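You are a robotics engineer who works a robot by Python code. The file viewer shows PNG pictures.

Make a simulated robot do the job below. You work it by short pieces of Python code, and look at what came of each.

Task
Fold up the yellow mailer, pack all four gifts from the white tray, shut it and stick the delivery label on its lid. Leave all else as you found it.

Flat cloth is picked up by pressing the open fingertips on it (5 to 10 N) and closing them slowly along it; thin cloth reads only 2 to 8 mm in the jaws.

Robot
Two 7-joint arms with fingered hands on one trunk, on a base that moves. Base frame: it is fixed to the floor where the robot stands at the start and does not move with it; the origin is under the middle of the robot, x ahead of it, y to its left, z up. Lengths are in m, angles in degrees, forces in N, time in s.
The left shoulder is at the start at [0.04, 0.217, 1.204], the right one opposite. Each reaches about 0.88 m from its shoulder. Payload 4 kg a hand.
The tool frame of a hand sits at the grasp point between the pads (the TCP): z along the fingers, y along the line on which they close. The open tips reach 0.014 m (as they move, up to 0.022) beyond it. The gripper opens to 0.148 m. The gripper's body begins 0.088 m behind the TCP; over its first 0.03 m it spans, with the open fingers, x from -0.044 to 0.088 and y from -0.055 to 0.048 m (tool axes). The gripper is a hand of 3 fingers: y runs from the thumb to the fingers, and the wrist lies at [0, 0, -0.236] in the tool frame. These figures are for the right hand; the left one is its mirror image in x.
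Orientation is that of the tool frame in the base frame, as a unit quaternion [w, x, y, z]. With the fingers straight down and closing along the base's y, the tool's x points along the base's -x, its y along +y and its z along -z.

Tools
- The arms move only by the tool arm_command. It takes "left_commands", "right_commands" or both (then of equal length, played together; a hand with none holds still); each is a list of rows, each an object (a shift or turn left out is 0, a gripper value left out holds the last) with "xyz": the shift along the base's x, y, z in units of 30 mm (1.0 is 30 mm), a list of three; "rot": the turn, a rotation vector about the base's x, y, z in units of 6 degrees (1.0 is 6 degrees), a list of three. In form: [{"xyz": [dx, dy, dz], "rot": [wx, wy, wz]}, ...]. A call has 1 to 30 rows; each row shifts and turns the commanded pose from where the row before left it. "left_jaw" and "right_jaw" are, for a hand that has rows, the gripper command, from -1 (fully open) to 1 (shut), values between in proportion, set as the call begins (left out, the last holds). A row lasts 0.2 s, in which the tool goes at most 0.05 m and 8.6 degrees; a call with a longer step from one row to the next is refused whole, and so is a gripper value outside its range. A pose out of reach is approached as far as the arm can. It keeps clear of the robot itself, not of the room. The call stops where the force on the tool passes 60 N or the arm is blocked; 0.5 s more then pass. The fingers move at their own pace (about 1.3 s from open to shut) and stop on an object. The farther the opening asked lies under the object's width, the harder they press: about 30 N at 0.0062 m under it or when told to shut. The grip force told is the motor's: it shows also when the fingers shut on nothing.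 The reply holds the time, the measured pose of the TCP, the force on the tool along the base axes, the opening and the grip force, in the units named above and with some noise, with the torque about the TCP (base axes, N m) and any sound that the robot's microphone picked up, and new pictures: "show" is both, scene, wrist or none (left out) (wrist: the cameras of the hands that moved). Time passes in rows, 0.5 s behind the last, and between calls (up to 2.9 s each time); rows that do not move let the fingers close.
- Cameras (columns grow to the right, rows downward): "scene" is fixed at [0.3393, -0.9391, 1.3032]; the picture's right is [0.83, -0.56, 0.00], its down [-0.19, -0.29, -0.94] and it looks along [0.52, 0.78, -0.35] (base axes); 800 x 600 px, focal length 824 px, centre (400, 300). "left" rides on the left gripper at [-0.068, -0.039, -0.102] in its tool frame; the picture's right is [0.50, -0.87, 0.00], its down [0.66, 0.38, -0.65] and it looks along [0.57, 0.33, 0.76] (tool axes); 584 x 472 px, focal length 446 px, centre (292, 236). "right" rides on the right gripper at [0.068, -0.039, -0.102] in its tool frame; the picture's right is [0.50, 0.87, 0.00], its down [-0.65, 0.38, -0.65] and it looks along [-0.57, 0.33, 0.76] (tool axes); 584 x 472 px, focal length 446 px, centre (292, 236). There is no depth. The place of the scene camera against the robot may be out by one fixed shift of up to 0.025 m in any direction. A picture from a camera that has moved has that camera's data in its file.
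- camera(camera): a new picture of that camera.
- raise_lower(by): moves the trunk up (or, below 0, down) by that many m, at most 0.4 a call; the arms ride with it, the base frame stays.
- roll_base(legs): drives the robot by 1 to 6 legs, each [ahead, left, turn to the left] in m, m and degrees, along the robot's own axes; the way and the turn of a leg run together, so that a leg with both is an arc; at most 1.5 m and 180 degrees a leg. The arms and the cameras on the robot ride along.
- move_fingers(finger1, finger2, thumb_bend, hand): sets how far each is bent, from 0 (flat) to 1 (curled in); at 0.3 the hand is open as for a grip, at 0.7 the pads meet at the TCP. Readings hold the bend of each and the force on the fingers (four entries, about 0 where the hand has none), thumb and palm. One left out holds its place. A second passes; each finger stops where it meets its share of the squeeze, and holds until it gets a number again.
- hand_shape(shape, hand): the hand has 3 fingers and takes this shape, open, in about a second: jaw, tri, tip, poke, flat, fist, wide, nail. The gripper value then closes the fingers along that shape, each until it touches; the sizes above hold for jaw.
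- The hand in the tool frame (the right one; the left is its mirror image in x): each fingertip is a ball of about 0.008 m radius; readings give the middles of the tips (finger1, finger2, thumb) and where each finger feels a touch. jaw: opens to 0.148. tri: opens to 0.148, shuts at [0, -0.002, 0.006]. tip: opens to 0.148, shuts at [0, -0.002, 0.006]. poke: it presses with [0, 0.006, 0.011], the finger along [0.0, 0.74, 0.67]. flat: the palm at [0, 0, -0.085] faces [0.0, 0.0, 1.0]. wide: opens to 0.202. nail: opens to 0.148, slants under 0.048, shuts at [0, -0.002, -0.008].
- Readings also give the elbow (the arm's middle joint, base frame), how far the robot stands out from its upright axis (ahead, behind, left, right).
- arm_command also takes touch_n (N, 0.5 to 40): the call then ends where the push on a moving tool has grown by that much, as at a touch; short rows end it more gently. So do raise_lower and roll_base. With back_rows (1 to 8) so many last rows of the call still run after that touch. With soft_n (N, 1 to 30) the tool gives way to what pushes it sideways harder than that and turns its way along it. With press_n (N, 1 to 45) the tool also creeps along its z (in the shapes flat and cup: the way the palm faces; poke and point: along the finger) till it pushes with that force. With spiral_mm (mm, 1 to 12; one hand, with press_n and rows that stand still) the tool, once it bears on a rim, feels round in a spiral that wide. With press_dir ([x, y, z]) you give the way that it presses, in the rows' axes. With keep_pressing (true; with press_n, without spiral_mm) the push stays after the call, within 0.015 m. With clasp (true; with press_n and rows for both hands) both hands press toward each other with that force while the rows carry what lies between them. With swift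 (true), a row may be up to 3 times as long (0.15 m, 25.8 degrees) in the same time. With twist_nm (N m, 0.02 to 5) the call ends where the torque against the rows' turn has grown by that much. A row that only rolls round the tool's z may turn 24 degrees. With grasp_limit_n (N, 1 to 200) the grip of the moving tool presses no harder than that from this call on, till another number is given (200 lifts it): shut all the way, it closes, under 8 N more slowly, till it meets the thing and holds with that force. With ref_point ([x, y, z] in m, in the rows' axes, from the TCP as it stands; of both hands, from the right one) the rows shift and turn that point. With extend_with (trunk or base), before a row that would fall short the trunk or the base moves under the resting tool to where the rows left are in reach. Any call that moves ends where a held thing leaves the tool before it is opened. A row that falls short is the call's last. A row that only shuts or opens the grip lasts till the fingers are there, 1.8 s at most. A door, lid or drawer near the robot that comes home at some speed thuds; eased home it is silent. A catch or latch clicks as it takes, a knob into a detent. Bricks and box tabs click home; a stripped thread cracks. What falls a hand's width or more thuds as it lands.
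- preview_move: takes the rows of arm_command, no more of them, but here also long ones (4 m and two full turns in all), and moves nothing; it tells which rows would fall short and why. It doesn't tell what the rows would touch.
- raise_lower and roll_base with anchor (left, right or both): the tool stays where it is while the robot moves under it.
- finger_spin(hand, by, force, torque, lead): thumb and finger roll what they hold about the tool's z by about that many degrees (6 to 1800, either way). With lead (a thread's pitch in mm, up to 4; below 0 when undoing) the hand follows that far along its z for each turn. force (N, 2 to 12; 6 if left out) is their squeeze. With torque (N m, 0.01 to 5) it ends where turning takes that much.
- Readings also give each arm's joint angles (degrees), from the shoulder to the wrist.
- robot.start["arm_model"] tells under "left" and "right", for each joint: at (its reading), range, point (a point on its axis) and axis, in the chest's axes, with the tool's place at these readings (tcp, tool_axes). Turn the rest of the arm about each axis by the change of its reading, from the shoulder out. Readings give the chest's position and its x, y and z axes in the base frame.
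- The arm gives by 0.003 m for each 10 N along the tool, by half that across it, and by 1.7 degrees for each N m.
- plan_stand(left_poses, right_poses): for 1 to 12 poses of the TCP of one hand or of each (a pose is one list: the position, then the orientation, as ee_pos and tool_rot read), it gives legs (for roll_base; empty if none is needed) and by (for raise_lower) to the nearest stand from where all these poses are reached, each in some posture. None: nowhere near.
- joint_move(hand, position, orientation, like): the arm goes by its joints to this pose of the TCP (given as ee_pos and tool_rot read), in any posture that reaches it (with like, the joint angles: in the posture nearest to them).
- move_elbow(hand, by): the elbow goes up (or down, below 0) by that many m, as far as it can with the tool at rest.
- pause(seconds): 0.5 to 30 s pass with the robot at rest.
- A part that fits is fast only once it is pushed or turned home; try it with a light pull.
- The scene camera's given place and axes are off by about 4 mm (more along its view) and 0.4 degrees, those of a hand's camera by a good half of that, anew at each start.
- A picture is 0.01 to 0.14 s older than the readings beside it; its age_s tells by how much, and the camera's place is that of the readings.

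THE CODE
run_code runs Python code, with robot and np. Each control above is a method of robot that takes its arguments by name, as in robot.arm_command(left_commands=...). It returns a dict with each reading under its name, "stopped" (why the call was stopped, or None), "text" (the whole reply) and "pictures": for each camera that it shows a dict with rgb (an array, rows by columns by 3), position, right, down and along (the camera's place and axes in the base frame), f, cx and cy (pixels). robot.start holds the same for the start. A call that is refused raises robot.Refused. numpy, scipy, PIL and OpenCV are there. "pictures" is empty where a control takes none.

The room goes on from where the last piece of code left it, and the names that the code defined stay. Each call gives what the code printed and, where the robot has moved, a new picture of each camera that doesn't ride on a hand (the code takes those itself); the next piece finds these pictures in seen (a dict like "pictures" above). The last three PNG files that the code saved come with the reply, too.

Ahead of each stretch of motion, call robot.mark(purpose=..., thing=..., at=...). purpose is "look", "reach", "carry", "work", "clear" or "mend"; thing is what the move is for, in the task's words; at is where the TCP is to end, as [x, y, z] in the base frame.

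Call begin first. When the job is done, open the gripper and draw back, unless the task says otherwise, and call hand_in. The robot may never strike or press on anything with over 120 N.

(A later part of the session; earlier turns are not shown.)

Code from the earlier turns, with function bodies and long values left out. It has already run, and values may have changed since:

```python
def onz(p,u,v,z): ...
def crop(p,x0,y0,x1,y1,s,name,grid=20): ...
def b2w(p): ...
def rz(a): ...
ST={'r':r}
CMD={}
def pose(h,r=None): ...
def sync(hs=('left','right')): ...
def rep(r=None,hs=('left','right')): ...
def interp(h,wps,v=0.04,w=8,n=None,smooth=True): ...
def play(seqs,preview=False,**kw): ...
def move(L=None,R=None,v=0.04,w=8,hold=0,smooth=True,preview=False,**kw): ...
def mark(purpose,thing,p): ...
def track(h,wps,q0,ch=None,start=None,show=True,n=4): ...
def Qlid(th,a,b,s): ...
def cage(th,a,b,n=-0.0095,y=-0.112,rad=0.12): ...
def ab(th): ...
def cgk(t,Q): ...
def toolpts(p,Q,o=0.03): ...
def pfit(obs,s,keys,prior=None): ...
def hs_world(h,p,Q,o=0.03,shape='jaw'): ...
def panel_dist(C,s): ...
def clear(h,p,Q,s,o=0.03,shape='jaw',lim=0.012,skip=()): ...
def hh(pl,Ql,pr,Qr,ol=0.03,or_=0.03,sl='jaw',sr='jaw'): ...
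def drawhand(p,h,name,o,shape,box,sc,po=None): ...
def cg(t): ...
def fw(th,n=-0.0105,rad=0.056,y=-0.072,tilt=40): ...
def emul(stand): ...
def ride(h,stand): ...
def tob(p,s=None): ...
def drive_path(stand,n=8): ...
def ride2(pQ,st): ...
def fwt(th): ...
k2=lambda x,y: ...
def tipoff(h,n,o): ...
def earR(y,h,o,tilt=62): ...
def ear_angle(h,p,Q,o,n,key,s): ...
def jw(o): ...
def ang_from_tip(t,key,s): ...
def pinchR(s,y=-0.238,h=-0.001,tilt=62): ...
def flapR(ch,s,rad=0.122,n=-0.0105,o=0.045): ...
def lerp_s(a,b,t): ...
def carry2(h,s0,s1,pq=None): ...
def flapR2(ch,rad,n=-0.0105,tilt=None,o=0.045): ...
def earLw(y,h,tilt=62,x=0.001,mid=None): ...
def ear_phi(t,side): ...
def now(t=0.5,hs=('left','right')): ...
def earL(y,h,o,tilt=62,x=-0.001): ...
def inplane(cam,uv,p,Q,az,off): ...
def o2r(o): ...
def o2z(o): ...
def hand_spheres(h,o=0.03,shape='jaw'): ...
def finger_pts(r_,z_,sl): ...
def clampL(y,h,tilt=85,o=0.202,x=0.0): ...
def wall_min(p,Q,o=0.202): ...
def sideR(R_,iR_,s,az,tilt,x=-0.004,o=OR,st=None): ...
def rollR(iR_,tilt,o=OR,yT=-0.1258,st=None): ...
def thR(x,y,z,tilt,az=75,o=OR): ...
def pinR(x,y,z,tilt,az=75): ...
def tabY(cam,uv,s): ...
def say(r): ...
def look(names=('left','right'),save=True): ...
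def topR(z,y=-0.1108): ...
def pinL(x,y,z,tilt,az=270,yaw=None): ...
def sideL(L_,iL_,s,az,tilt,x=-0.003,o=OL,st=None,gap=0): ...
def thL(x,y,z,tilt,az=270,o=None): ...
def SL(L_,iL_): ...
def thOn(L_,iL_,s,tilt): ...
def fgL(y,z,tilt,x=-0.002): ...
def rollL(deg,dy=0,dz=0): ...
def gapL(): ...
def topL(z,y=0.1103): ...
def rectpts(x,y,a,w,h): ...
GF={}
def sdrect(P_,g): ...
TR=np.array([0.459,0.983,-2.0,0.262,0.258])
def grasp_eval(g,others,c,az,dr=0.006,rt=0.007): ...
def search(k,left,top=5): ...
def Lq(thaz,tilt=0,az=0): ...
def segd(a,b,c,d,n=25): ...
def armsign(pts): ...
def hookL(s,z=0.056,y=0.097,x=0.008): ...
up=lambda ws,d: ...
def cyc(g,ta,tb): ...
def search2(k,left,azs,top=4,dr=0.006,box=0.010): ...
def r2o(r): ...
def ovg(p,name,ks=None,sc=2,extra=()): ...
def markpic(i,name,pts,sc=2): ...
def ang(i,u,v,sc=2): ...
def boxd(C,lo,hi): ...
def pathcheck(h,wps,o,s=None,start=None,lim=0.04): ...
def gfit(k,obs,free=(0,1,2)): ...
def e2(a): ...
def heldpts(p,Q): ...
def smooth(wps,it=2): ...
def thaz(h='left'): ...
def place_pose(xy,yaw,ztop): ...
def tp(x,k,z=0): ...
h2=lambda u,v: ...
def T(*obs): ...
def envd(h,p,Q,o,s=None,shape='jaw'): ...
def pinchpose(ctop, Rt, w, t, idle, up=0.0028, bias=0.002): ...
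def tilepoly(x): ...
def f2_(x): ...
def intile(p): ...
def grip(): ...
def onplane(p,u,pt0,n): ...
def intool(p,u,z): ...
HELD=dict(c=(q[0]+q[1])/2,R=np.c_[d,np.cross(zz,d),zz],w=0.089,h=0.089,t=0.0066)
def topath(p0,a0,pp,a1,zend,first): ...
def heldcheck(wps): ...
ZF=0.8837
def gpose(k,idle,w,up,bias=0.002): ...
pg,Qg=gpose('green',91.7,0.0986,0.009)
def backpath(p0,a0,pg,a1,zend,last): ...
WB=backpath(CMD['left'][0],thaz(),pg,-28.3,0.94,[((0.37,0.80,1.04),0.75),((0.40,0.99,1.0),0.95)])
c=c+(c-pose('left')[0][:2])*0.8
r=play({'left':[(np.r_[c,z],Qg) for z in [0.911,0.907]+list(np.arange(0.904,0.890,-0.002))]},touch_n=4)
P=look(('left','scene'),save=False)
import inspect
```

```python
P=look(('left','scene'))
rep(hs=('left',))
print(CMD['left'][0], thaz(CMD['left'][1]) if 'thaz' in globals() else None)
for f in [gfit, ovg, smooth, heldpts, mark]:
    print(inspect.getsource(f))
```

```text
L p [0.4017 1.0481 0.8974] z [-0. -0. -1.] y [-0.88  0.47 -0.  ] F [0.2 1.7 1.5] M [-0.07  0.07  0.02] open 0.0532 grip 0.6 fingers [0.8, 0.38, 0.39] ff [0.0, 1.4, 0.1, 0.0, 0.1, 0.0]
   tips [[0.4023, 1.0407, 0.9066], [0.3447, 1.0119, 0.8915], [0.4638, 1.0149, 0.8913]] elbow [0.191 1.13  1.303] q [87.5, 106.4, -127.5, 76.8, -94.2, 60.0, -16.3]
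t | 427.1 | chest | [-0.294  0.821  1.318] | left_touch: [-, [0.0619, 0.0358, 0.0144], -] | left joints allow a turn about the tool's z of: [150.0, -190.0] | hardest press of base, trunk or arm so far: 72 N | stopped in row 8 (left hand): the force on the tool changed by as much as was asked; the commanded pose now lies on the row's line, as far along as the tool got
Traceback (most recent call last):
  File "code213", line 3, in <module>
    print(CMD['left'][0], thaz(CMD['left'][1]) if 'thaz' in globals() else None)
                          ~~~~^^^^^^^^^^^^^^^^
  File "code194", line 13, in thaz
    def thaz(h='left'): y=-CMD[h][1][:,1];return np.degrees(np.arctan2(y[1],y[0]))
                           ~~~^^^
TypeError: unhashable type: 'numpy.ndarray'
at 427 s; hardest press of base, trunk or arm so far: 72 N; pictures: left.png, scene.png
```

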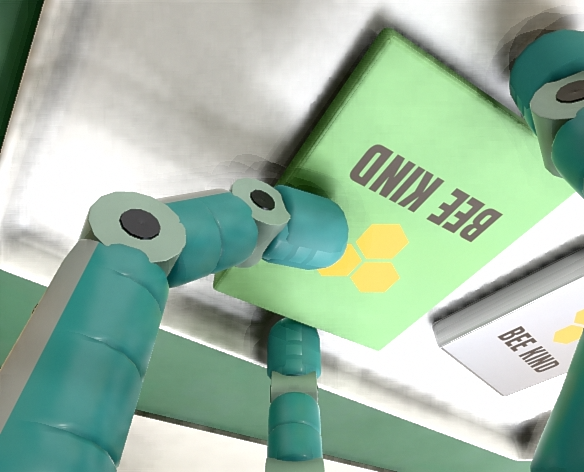

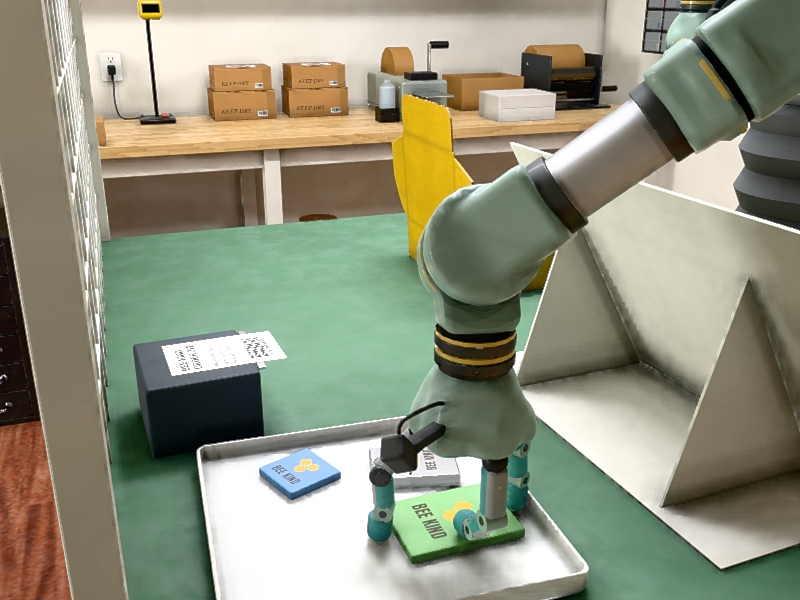

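```python
print(ST['r']['left_fingertips'], CMD['left'][0])
mark('reach','green gift',CMD['left'][0]+[0,0,-0.0012])
p,Q=CMD['left']
play({'left':[(p+[0,0,-0.0012],Q)]})
rep(hs=('left',))
ST['r']=robot.move_fingers(finger2=0.425,thumb_bend=0.425,hand='left');grip();rep(hs=('left',))
P=look(('left','scene'))
```

```text
[[0.0063, -0.004, -0.0092], [0.0588, 0.0332, 0.006], [-0.0001, -0.0704, 0.0062]] [0.4017 1.0481 0.8974]
L p [0.4029 1.0471 0.8982] z [-0. -0. -1.] y [-0.88  0.47 -0.  ] F [ 0.9 -1.1  3.8] M [-0.16  0.15  0.  ] open 0.0532 grip 1.6 fingers [0.8, 0.38, 0.39] ff [0.0, 3.2, 0.1, 0.1, 0.1, 0.0]
   tips [[0.4034, 1.0397, 0.9074], [0.3446, 1.0122, 0.8926], [0.465, 1.0139, 0.8921]] elbow [0.193 1.128 1.305] q [87.6, 106.3, -127.8, 76.5, -93.9, 59.9, -16.6]
t | 427.7 | chest | [-0.294  0.82   1.318] | left_touch: [-, [0.0616, 0.0372, 0.0142], -] | left joints allow a turn about the tool's z of: [150.0, -190.0] | hardest press of base, trunk or arm so far: 72 N
429.0 [0.8, 0.38, 0.45] [0.0, 6.0, 0.0, 0.0, 5.2, 0.1] [None, [-0.0006, -0.0027, 0.003], [0.0016, 0.0031, 0.0006]]
L p [0.4033 1.047  0.8982] z [ 0.01 -0.   -1.  ] y [-0.88  0.47 -0.01] F [0.4 0.2 3.7] M [-0.17  0.04  0.01] open 0.0448 grip 5.7 fingers [0.8, 0.38, 0.45] ff [0.0, 6.0, 0.0, 0.0, 5.2, 0.1]
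   tips [[0.4038, 1.0396, 0.9074], [0.345, 1.0119, 0.8924], [0.4572, 1.0178, 0.8911]] elbow [0.19  1.125 1.305] q [87.6, 106.4, -127.8, 76.6, -94.0, 59.5, -16.4]
t | 429.0 | chest | [-0.294  0.821  1.318] | left_mean force: [-0.12, 0.52, 3.0] | left_touch: [-, [0.0579, 0.0321, 0.0086], [0.0019, -0.0581, 0.0081]] | right_mean force: [-0.02, -0.12, -0.21] | hardest press of base, trunk or arm so far: 72 N
at 429 s; hardest press of base, trunk or arm so far: 72 N; pictures: scene, left.png, scene.png
```

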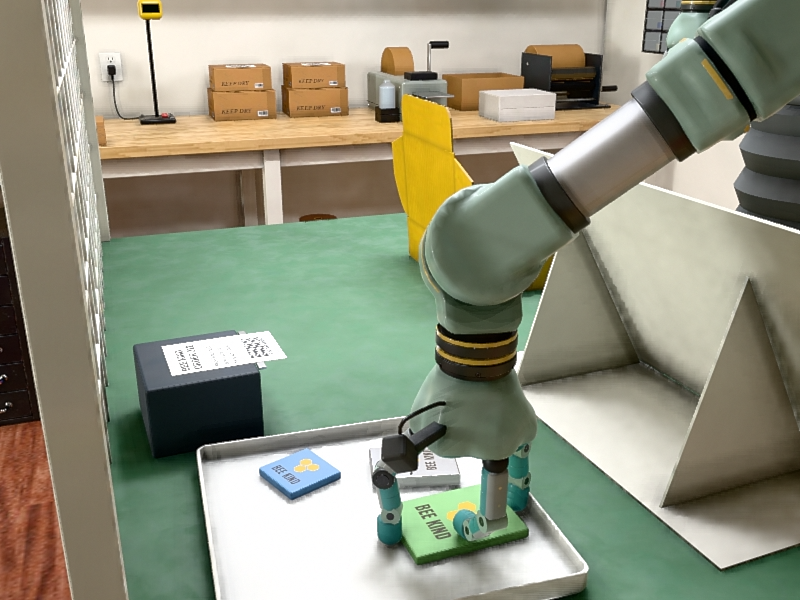

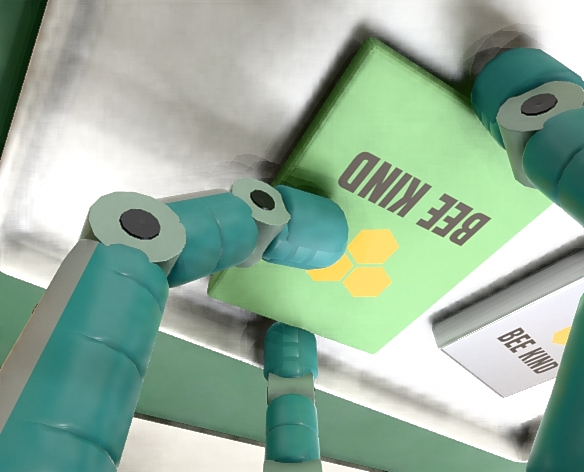

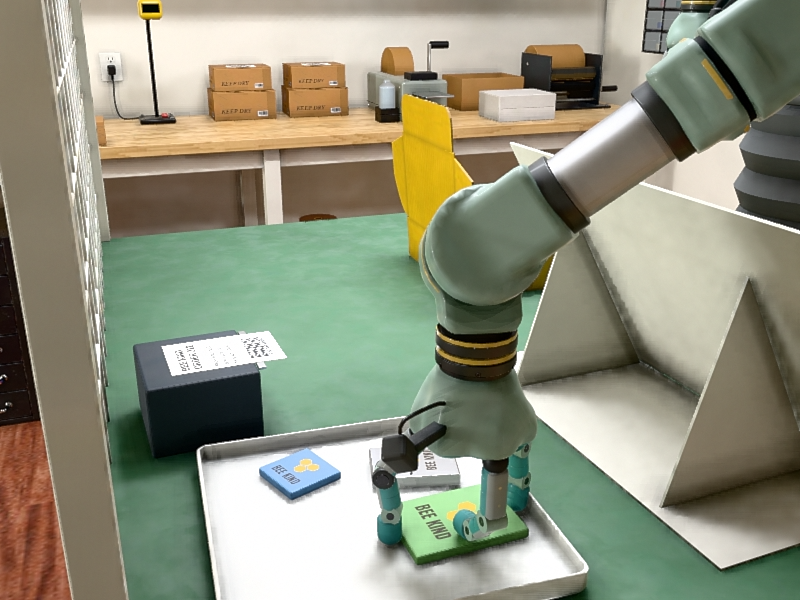

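```python
p,Q=CMD['left'];print(p,TR)
d=np.array([0.0045,-0.077,0])
z1=0.9145
seq=[(np.r_[p[:2],0.903],Q),(np.r_[p[:2],0.9105],Q),(np.r_[p[:2]+0.12*d[:2],z1],Q),(np.r_[p[:2]+0.5*d[:2],z1+0.001],Q),(np.r_[p[:2]+0.88*d[:2],z1],Q),(np.r_[p[:2]+d[:2],0.9125],Q),(np.r_[p[:2]+d[:2],0.908],Q),(np.r_[p[:2]+d[:2],0.905],Q),(np.r_[p[:2]+d[:2],0.9028],Q)]
mark('carry','green gift',seq[-1][0])
play({'left':seq});grip();rep(hs=('left',))
P=look(('left','scene'))
```

```text
[0.4017 1.0481 0.8962] [ 0.461  0.983 -2.     0.262  0.258]
431.2 [0.8, 0.39, 0.42] [0.0, 3.5, 0.0, 0.0, 3.1, 0.1] [None, [-0.0033, -0.0053, -0.0001], [0.0026, 0.0068, -0.0017]]
L p [0.4072 0.9687 0.9052] z [-0.   -0.01 -1.  ] y [-0.88  0.47 -0.  ] F [-0.5  0.3  2.9] M [-0.08  0.05 -0.03] open 0.047 grip 3.9 fingers [0.8, 0.39, 0.42] ff [0.0, 3.5, 0.0, 0.0, 3.1, 0.1]
   tips [[0.4077, 0.9613, 0.9145], [0.3508, 0.9376, 0.8993], [0.4637, 0.9374, 0.8995]] elbow [0.215 1.095 1.306] q [82.6, 100.1, -121.0, 81.7, -97.7, 60.9, -4.4]
t | 431.2 | chest | [-0.294  0.82   1.318] | left_touch: [-, [0.0508, 0.0296, 0.0061], [0.0033, -0.0578, 0.0042]] | left joints allow a turn about the tool's z of: [160.0, -180.0] | hardest press of base, trunk or arm so far: 72 N
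at 431 s; hardest press of base, trunk or arm so far: 72 N; pictures: scene, left.png, scene.png
```

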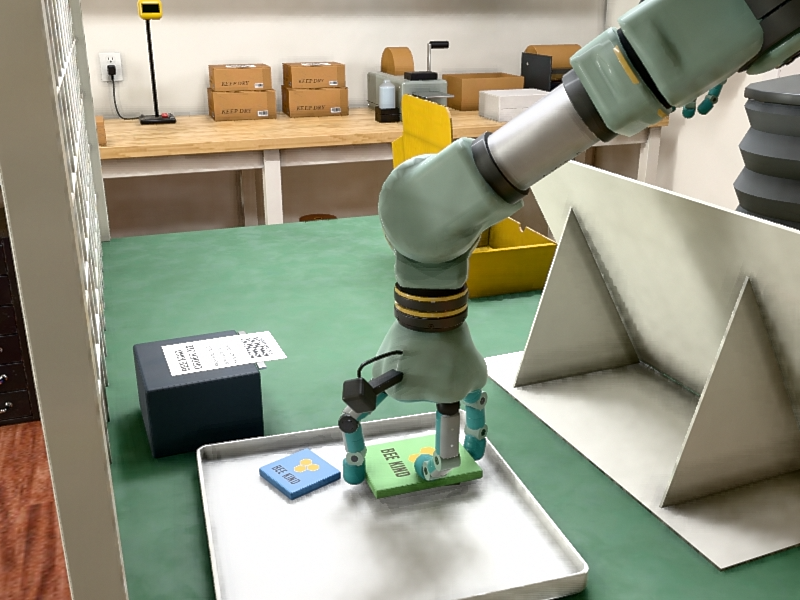

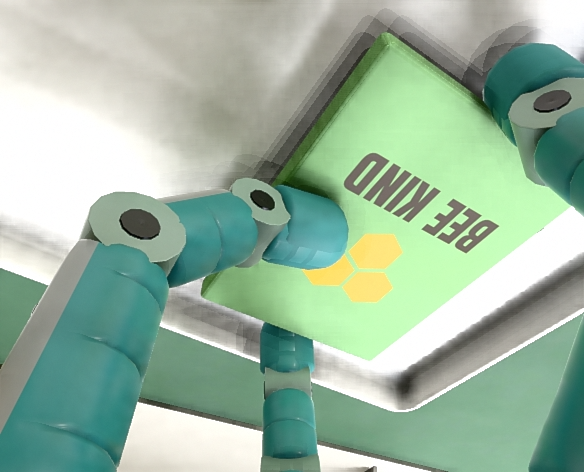

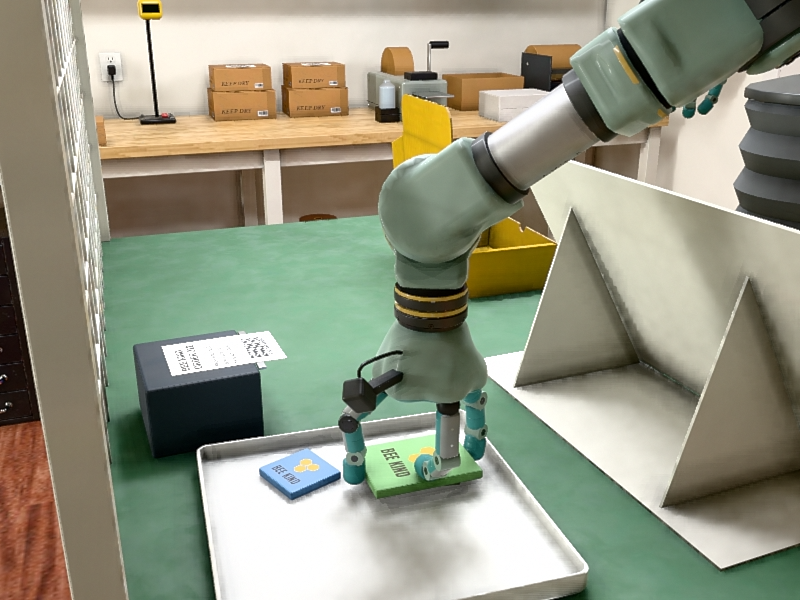

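```python
ST['r']=robot.move_fingers(finger2=0.44,thumb_bend=0.44,hand='left');grip();rep(hs=('left',))
P=look(('left','scene'))
```

```text
432.2 [0.8, 0.36, 0.45] [0.1, 8.6, 0.0, 0.1, 9.0, 0.1] [None, [-0.0025, -0.0055, 0.0008], [0.0029, 0.0061, 0.0005]]
L p [0.4075 0.9692 0.9044] z [-0.   -0.01 -1.  ] y [-0.88  0.47 -0.  ] F [-0.4 -0.   2. ] M [-0.03  0.05  0.02] open 0.0393 grip 9.0 fingers [0.8, 0.36, 0.45] ff [0.1, 8.6, 0.0, 0.1, 9.0, 0.1]
   tips [[0.408, 0.9618, 0.9136], [0.3455, 0.9352, 0.8999], [0.4573, 0.9423, 0.8988]] elbow [0.215 1.095 1.306] q [82.6, 100.1, -121.1, 81.7, -97.8, 60.8, -4.3]
t | 432.2 | chest | [-0.294  0.821  1.318] | left_mean force: [-0.36, 0.27, 2.18] | left_touch: [-, [0.0568, 0.0329, 0.0057], [0.0029, -0.0505, 0.0062]] | right_mean force: [0.04, -0.2, -0.07] | hardest press of base, trunk or arm so far: 72 N
at 432 s; hardest press of base, trunk or arm so far: 72 N; pictures: scene, left.png, scene.png
```

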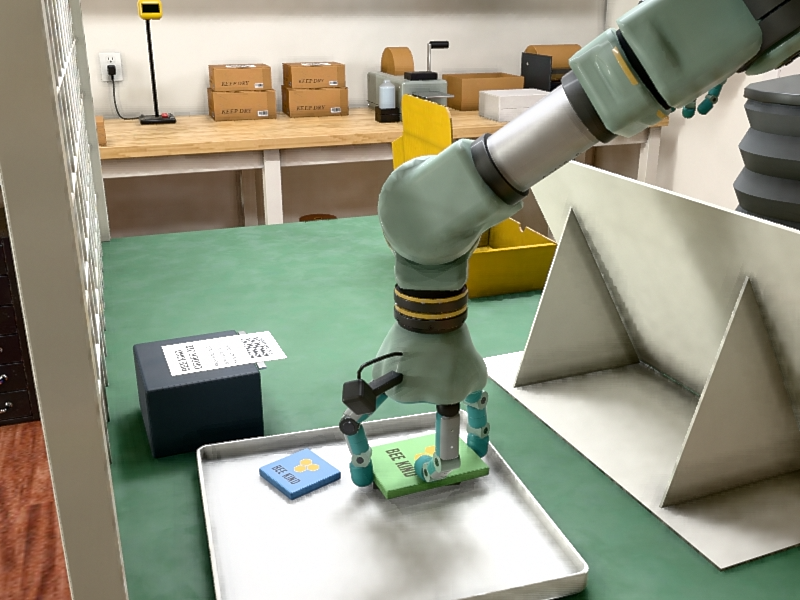

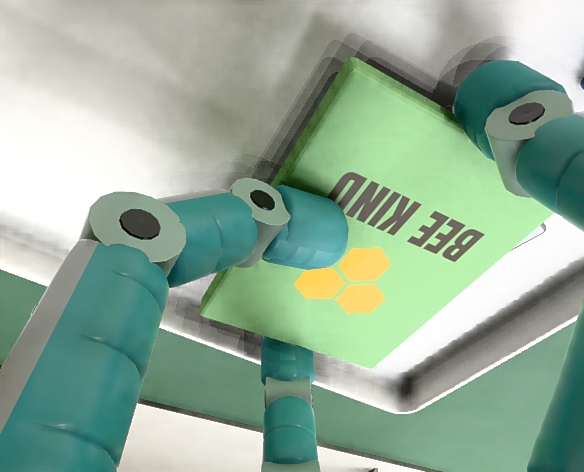

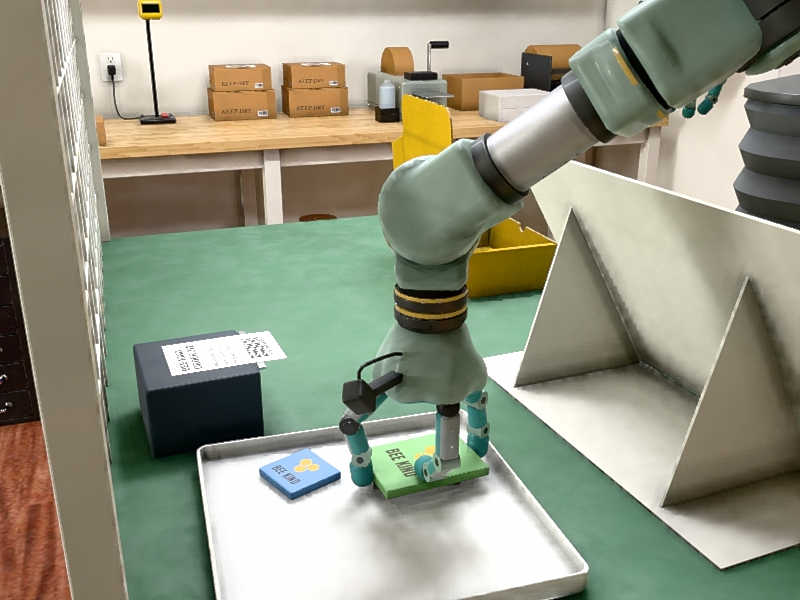

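```python
pl=P['left']
zt=ZF+0.0113+0.0072
cs=[onz(pl,*u,zt) for u in [(356,60),(204,315),(375,367)]]
print(np.round(cs,4), np.linalg.norm(cs[0]-cs[1]),np.linalg.norm(cs[2]-cs[1]))
c=(cs[0]+cs[2])/2;yaw=np.degrees(np.arctan2(*(cs[0]-cs[1])[[1,0]]));print(c,yaw)
p,Q=pose('left')
HELD=dict(c=Q.T@(c-p),R=Q.T@rz(yaw),w=0.0986,h=0.0731,t=0.0072)
print(HELD, thaz())
for yw in (85,88,90):
    pp,Qp=place_pose((0.020,0),yw,0.0066+0.0072)
    y=-Qp[:,1];a1=np.degrees(np.arctan2(y[1],y[0]));print(yw,pp,a1,Qp[:,2])
```

```text
[[0.4504 0.9797 0.9022]
 [0.3487 0.9711 0.9022]
 [0.3546 0.8971 0.9022]] 0.10210729152778722 0.07429136464268568
[0.4025 0.9384 0.9022] 4.7819080074085125
{'c': array([ 0.0295, -0.0102,  0.0024]), 'R': array([[-0.546 , -0.8378,  0.0071],
       [-0.8378,  0.546 , -0.0012],
       [-0.0028, -0.0066, -1.    ]]), 'w': 0.0986, 'h': 0.0731, 't': 0.0072} -28.204123847389948
85 [0.0875 0.4048 0.898 ] 52.351896485716175 [ 0.0064 -0.0034 -1.    ]
88 [0.087  0.4032 0.898 ] 55.35189648571616 [ 0.0066 -0.003  -1.    ]
90 [0.0867 0.4022 0.898 ] 57.35189648571615 [ 0.0067 -0.0028 -1.    ]
at 432 s; hardest press of base, trunk or arm so far: 72 N; pictures: none, as the robot has not moved
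```

```python
pp,Qp=place_pose((0.020,0),90,0.0066+0.0072)
a1=57.3;Qp=Lq(a1)
p0=CMD['left'][0].copy();p0[2]=0.906
wps=topath(p0,thaz(),pp,a1,0.995,first=[((p0[0],p0[1]-0.005,0.95),0.0),((0.388,0.835,1.0),.08),((0.36,0.76,1.05),.25)])
heldcheck(wps);pathcheck('left',wps,0.1)
print(len(interp('left',wps,0.04,8)))
```

```text
held: lid 30 [0.08 0.4  1.  ] | tuck 36 [0.14 0.6  1.18]
left sign 33 f11 [0.29 0.64 1.14] | box 31 f1tip [0.08 0.4  1.  ] | rim 19 f20 [0.41 0.97 0.91]
25
at 432 s; hardest press of base, trunk or arm so far: 72 N; pictures: none, as the robot has not moved
```

```python
mark('carry','green gift',pp)
move(L=wps,v=0.036,w=7.5,hold=1);grip();rep(hs=('left',))
P=look(('left','scene'))
```

```text
438.9 [0.8, 0.36, 0.45] [0.1, 8.6, 0.1, 0.1, 8.6, 0.0] [None, [-0.0025, -0.0055, -0.0006], [0.0033, 0.0044, -0.0004]]
L p [0.0791 0.401  0.9981] z [ 0.    0.01 -1.  ] y [-0.55 -0.84 -0.01] F [-0.7  0.1 -0.9] M [0.   0.06 0.01] open 0.039 grip 9.4 fingers [0.8, 0.36, 0.45] ff [0.1, 8.6, 0.1, 0.1, 8.6, 0.0]
   tips [[0.0866, 0.4008, 1.0073], [0.1079, 0.3365, 0.9928], [0.109, 0.4475, 0.9925]] elbow [0.189 0.661 1.237] q [76.0, 26.7, -81.6, 85.2, -138.8, 111.0, 140.6]
t | 438.9 | chest | [-0.294  0.817  1.316] | left_touch: [-, [0.0568, 0.0329, 0.0043], [0.003, -0.0508, 0.0055]] | left joints allow a turn about the tool's z of: [320.0, -50.0] | hardest press of base, trunk or arm so far: 72 N
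at 439 s; hardest press of base, trunk or arm so far: 72 N; pictures: scene, left.png, scene.png
```

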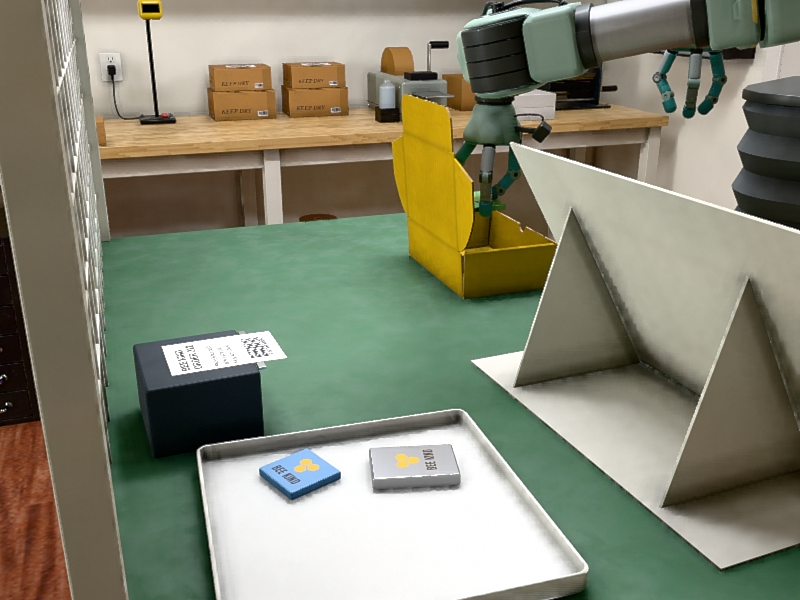

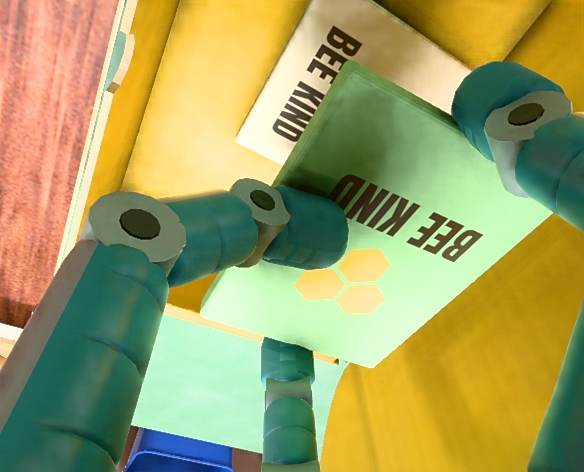

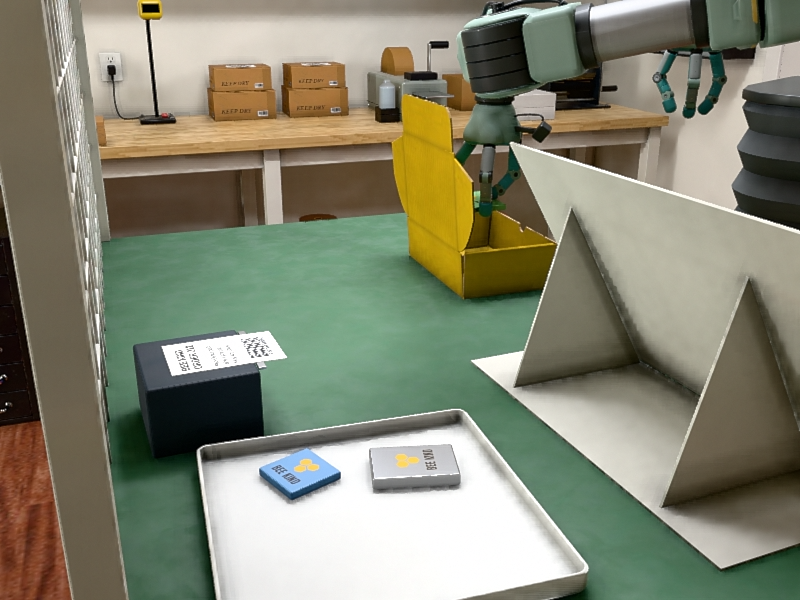

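```python
mark('carry','green gift',pp)
ST['r']=robot.move_elbow(hand='left',by=0.08);rep(hs=('left',))
pathcheck('left',[(pp,Qp)],0.1);heldcheck([(pp,Qp)])
```

```text
L p [0.0787 0.4013 0.9979] z [-0.  0. -1.] y [-0.54 -0.84 -0.  ] F [ 0.1  0.  -0.4] M [-0.    0.01 -0.03] open 0.039 grip 8.8 fingers [0.8, 0.36, 0.45] ff [0.0, 8.6, 0.1, 0.0, 8.7, 0.0]
   tips [[0.0862, 0.4012, 1.0071], [0.1077, 0.3369, 0.9927], [0.1084, 0.4478, 0.9922]] elbow [0.192 0.648 1.315] q [91.5, 25.5, -108.2, 85.3, -112.3, 86.4, 153.2]
t | 440.4 | chest | [-0.295  0.818  1.319] | left_touch: [-, [0.0567, 0.0324, 0.0057], [0.0032, -0.0516, 0.0054]] | hardest press of base, trunk or arm so far: 72 N
left box -9 f11 [0.09 0.4  0.91]
held: B 18 [0.09 0.4  0.9 ] | lid 25 [0.08 0.4  0.96]
at 440 s; hardest press of base, trunk or arm so far: 72 N; pictures: scene
```

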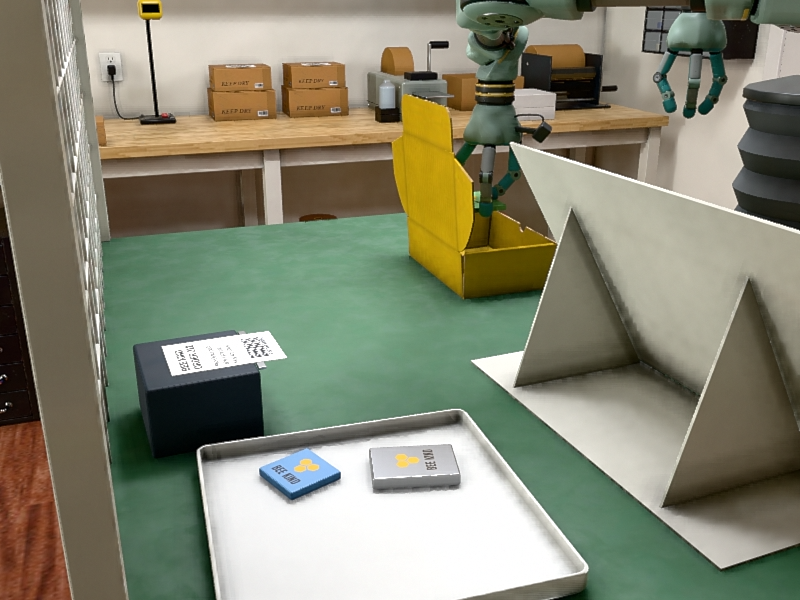

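```python
move(L=[(np.r_[pp[:2],0.96],Qp),(pp+[0,0,0.010],Qp)],v=0.025);rep(hs=('left',))
play({'left':[(pp+[0,0,z],Qp) for z in (0.006,0.002,-0.001,-0.004)]},touch_n=2.5);grip();rep(hs=('left',))
P=look(('left',))
```

```text
L p [0.0854 0.4029 0.914 ] z [ 0.    0.01 -1.  ] y [-0.54 -0.84 -0.01] F [-0.3  0.1 -2.1] M [-0.   -0.03  0.02] open 0.039 grip 8.6 fingers [0.8, 0.36, 0.45] ff [0.1, 8.4, 0.0, 0.1, 8.5, 0.0]
   tips [[0.0928, 0.4027, 0.9232], [0.1142, 0.3384, 0.9088], [0.1152, 0.4494, 0.9084]] elbow [0.183 0.643 1.266] q [83.2, 23.5, -110.5, 78.7, -114.1, 78.2, 153.8]
t | 441.8 | chest | [-0.293  0.818  1.316] | left_touch: [-, [0.0566, 0.0342, 0.0048], [0.0032, -0.0511, 0.0058]] | left joints allow a turn about the tool's z of: [320.0, -20.0] | hardest press of base, trunk or arm so far: 72 N
443.5 [0.8, 0.36, 0.45] [0.0, 8.5, 0.1, 0.0, 8.7, 0.1] [None, [-0.0027, -0.0039, 0.0004], [0.0031, 0.0048, -0.0003]]
L p [0.0865 0.4    0.8995] z [ 0.  0. -1.] y [-0.54 -0.84 -0.  ] F [-0.7 -0.2  0.3] M [-0.05 -0.02 -0.03] open 0.039 grip 9.4 fingers [0.8, 0.36, 0.45] ff [0.0, 8.5, 0.1, 0.0, 8.7, 0.1]
   tips [[0.0939, 0.3998, 0.9087], [0.1153, 0.3355, 0.8944], [0.1163, 0.4464, 0.8938]] elbow [0.176 0.639 1.256] q [81.7, 22.9, -110.4, 77.0, -114.5, 77.1, 153.6]
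t | 443.5 | chest | [-0.293  0.818  1.316] | left_touch: [-, [0.0566, 0.0345, 0.0053], [0.0028, -0.0504, 0.0056]] | left joints allow a turn about the tool's z of: [320.0, -20.0] | hardest press of base, trunk or arm so far: 72 N | stopped in row 4 (left hand): the force on the tool changed by as much as was asked; the commanded pose now lies on the row's line, as far along as the tool got
at 443 s; hardest press of base, trunk or arm so far: 72 N; pictures: scene, left.png
```

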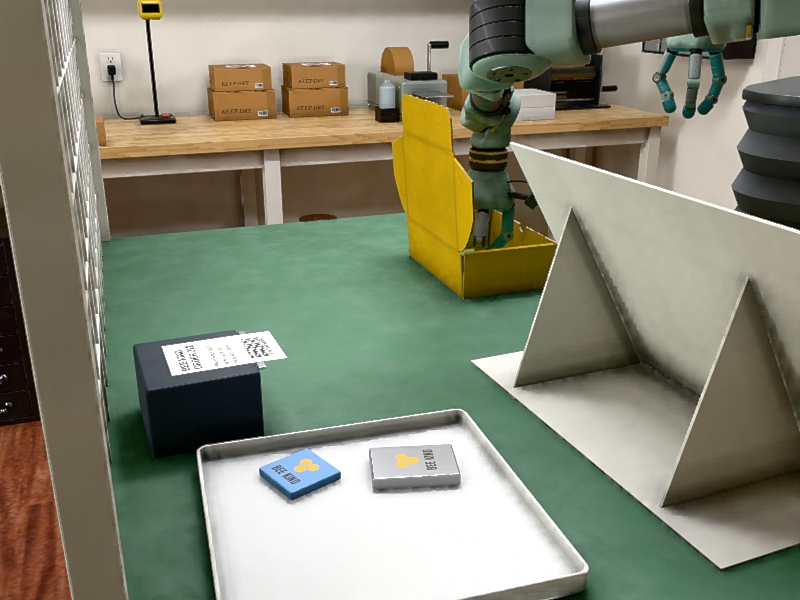

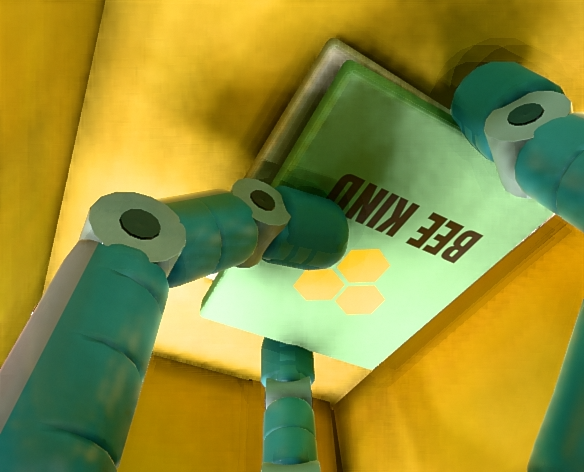

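```python
mark('clear','green gift',CMD['left'][0])
ST['r']=robot.move_fingers(finger1=0.92,finger2=0.32,thumb_bend=0.39,hand='left');grip();rep(hs=('left',));print(ST['r']['left_fingertips'])
P=look(('left','scene'))
ovg(P['scene'],'ov.png',['blue','grey'])
```

```text
444.8 [0.88, 0.32, 0.4] [0.0, 0.1, 0.0, 0.0, 0.0, 0.0] None
L p [0.0881 0.4005 0.8987] z [ 0.    0.01 -1.  ] y [-0.54 -0.84 -0.01] F [0.5 0.  0.1] M [-0.01 -0.04 -0.01] open 0.0499 grip 0.0 fingers [0.88, 0.32, 0.4] ff [0.0, 0.1, 0.0, 0.0, 0.0, 0.0]
   tips [[0.1061, 0.3996, 0.9203], [0.1232, 0.3305, 0.893], [0.1236, 0.4568, 0.8928]] elbow [0.18  0.642 1.255] q [81.6, 23.0, -110.4, 76.8, -114.4, 77.1, 153.3]
t | 444.8 | chest | [-0.294  0.818  1.316] | left_mean force: [-0.09, -0.08, -0.04] | right_mean force: [0.39, -0.08, 0.22] | hardest press of base, trunk or arm so far: 72 N
[[0.0155, -0.0092, -0.0216], [0.0675, 0.0396, 0.0054], [-0.0009, -0.0665, 0.0063]]
at 445 s; hardest press of base, trunk or arm so far: 72 N; pictures: scene, left.png, scene.png, ov.png
```

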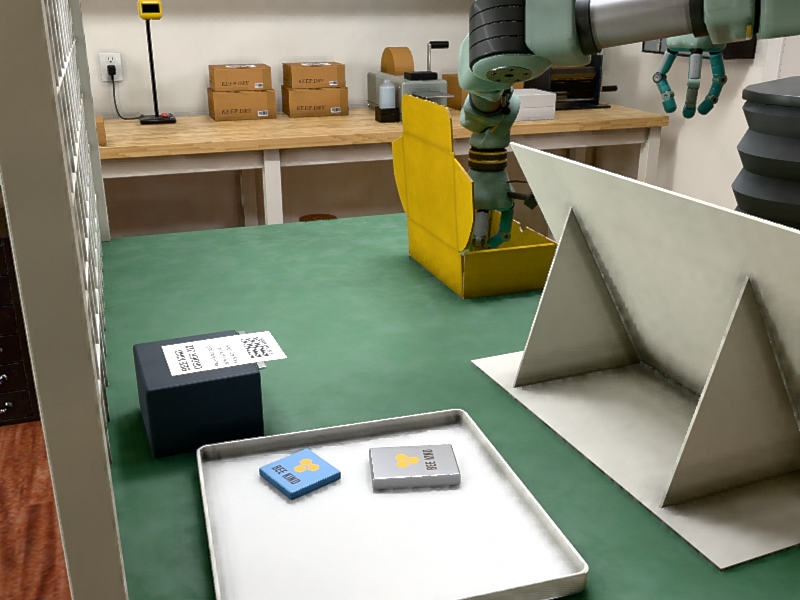

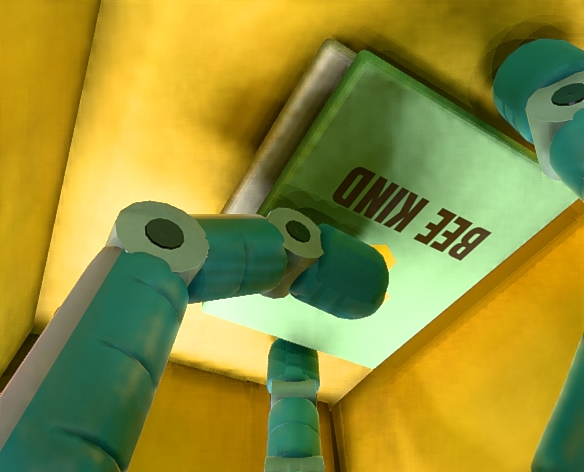

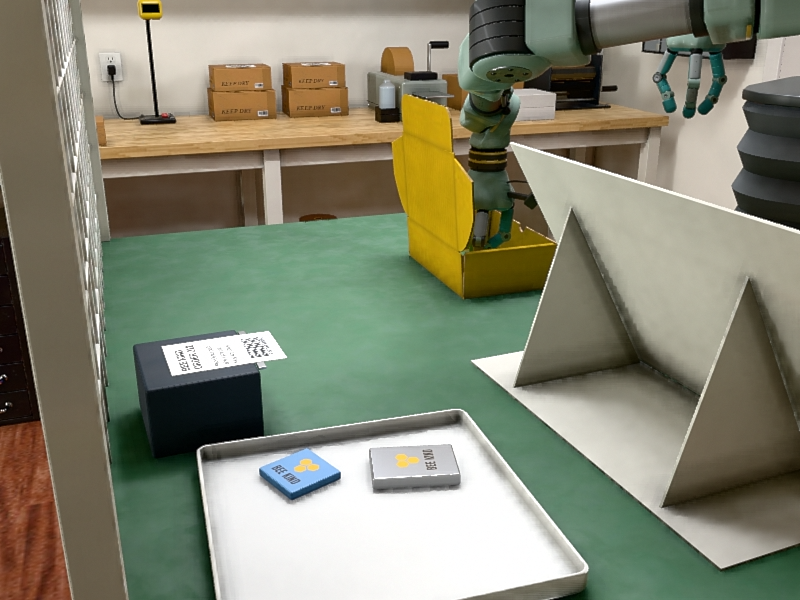

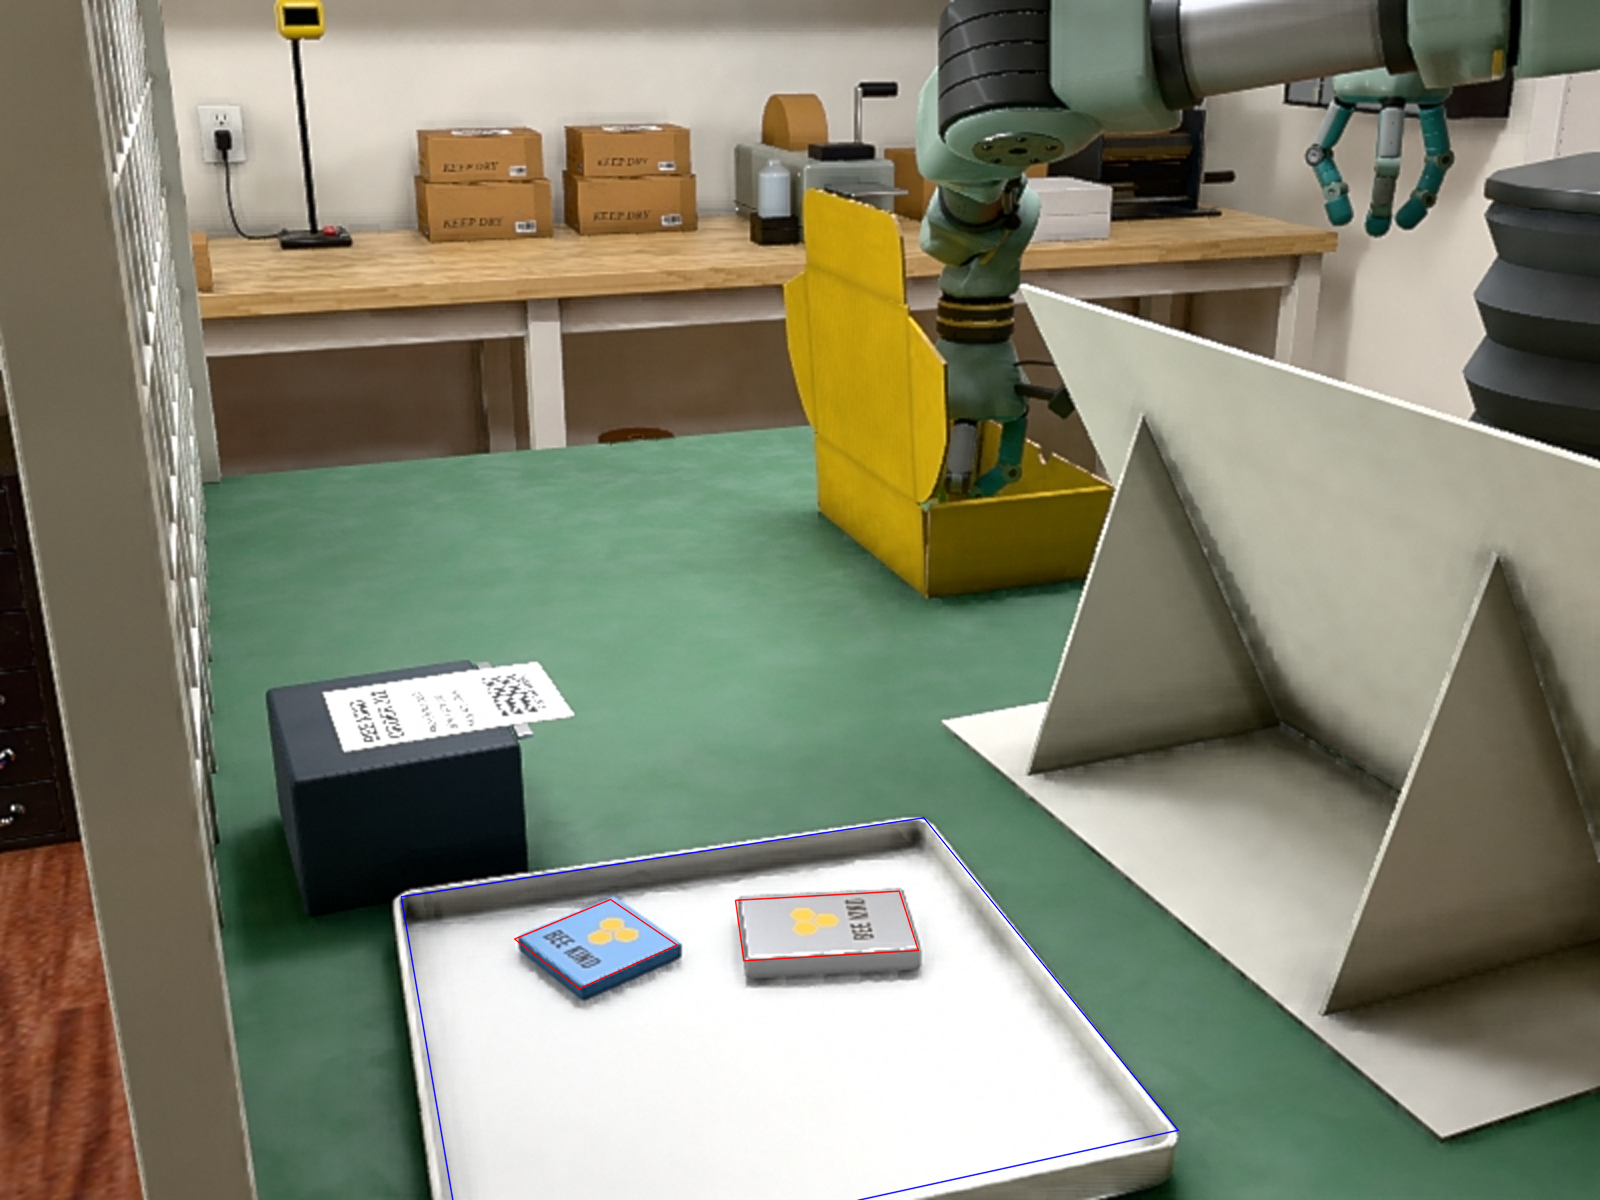

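```python
pg,Qg=gpose('blue',111.5,0.053,0.0085)
print(pg)
p0=CMD['left'][0].copy()
wps=backpath(p0,thaz(),pg,-8.5,0.95,last=[((0.37,0.80,1.04),.75),((0.465,0.895,0.995),.95)])
pathcheck('left',wps[3:],0.11,start=wps[2]);pathcheck('left',[(pg,Qg)],0.07,start=wps[-1])
print(len(interp('left',wps,0.04,8)))
q=track('left',wps[::3]+[(pg,Qg)],ST['r']['left_joint angles'])
```

```text
[0.4998 0.9226 0.8982]
left sign 28 f11 [0.29 0.65 1.14] | box 38 f1tip [0.08 0.4  1.  ] | rim 37 f2tip [0.5  0.92 0.95]
left rim 17 f21 [0.5  0.92 0.9 ]
27
l [0.085 0.4   0.945] err 0.0 q [  81.   25. -100.   80. -122.   89.  149.] elb [0.19 0.65 1.26] wr [0.09 0.4  1.18]
l [0.076 0.404 1.014] err 0.0 q [  85.   27.  -95.   86. -124.  100.  148.] elb [0.19 0.65 1.29] wr [0.08 0.4  1.25]
l [0.06  0.432 1.079] err 0.0 q [  90.   30.  -90.   96. -125.  109.  149.] elb [0.21 0.67 1.32] wr [0.06 0.43 1.31]
l [0.054 0.512 1.137] err 0.0 q [  94.   39.  -85.  114. -123.  118.  149.] elb [0.24 0.72 1.34] wr [0.05 0.51 1.37]
l [0.104 0.577 1.172] err 0.0 q [ 102.   52.  -87.  121. -118.  119.  136.] elb [0.27 0.8  1.37] wr [0.1  0.58 1.41]
l [0.185 0.609 1.185] err 0.0 q [ 111.   62.  -97.  115. -117.  119.  112.] elb [0.27 0.87 1.38] wr [0.18 0.61 1.42]
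l [0.263 0.625 1.17 ] err 0.0 q [ 113.   67. -104.  105. -119.  117.   89.] elb [0.28 0.9  1.38] wr [0.26 0.62 1.41]
l [0.308 0.668 1.116] err 0.0 q [ 107.   75. -105.  103. -121.  111.   76.] elb [0.28 0.95 1.35] wr [0.31 0.67 1.35]
l [0.349 0.751 1.064] err 0.0 q [ 100.   87. -103.  102. -123.  104.   57.] elb [0.26 1.01 1.32] wr [0.35 0.75 1.3 ]
l [0.406 0.836 1.023] err 0.0 q [  90.   94. -101.   91. -119.   95.   34.] elb [0.24 1.06 1.31] wr [0.41 0.84 1.26]
l [0.466 0.894 0.989] err 0.0 q [  81.   92. -100.   72. -108.   85.   11.] elb [0.25 1.04 1.31] wr [0.47 0.89 1.22]
l [0.5   0.923 0.898] err 0.0 q [  60.   81. -100.   47.  -83.   69.   -5.] elb [0.26 0.99 1.27] wr [0.5  0.92 1.13]
at 445 s; hardest press of base, trunk or arm so far: 72 N; pictures: none, as the robot has not moved
```

```python
mark('reach','blue gift',pg)
move(L=wps,v=0.038,w=7.5);rep(hs=('left',))
ST['r']=robot.move_fingers(finger2=0.505,thumb_bend=0.505,hand='left');rep(hs=('left',));print(ST['r']['left_fingertips'])
P=look(('left','scene'))
ovg(P['left'],'ov.png',['blue','grey'])
```

```text
L p [0.5033 0.9247 0.9506] z [-0.  0. -1.] y [-0.99  0.15  0.  ] F [-0.5 -0.5  0.3] M [-0.02 -0.   -0.01] open 0.0524 grip 0.0 fingers [0.92, 0.32, 0.37] ff [0.0, 0.0, 0.0, 0.1, 0.1, 0.0]
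   tips [[0.5098, 0.9076, 0.9811], [0.4549, 0.8634, 0.9441], [0.5651, 0.9156, 0.9447]] elbow [0.262 1.009 1.305] q [98.5, 85.0, -133.1, 53.9, -88.0, 74.3, -4.2]
t | 451.1 | chest | [-0.292  0.821  1.316] | left joints allow a turn about the tool's z of: [160.0, -170.0] | hardest press of base, trunk or arm so far: 72 N
L p [0.4999 0.9226 0.9501] z [ 0.  0. -1.] y [-0.99  0.15 -0.  ] F [ 0.7 -0.7 -0.3] M [ 0.02 -0.03 -0.02] open 0.036 grip 0.1 fingers [0.92, 0.5, 0.37] ff [0.0, 0.0, 0.1, 0.1, 0.1, 0.1]
   tips [[0.5064, 0.9056, 0.9806], [0.4714, 0.8878, 0.9445], [0.5431, 0.9154, 0.9479]] elbow [0.257 1.012 1.304] q [99.1, 85.4, -132.9, 55.0, -89.2, 74.4, -3.1]
t | 453.4 | chest | [-0.292  0.821  1.316] | left_mean force: [-0.09, 0.23, -0.02] | right_mean force: [-0.03, 0.03, -0.12] | hardest press of base, trunk or arm so far: 72 N
[[0.0158, -0.009, -0.0305], [0.0386, 0.023, 0.0055], [0.0007, -0.0438, 0.0022]]
at 453 s; hardest press of base, trunk or arm so far: 72 N; pictures: scene, left.png, scene.png, ov.png
```

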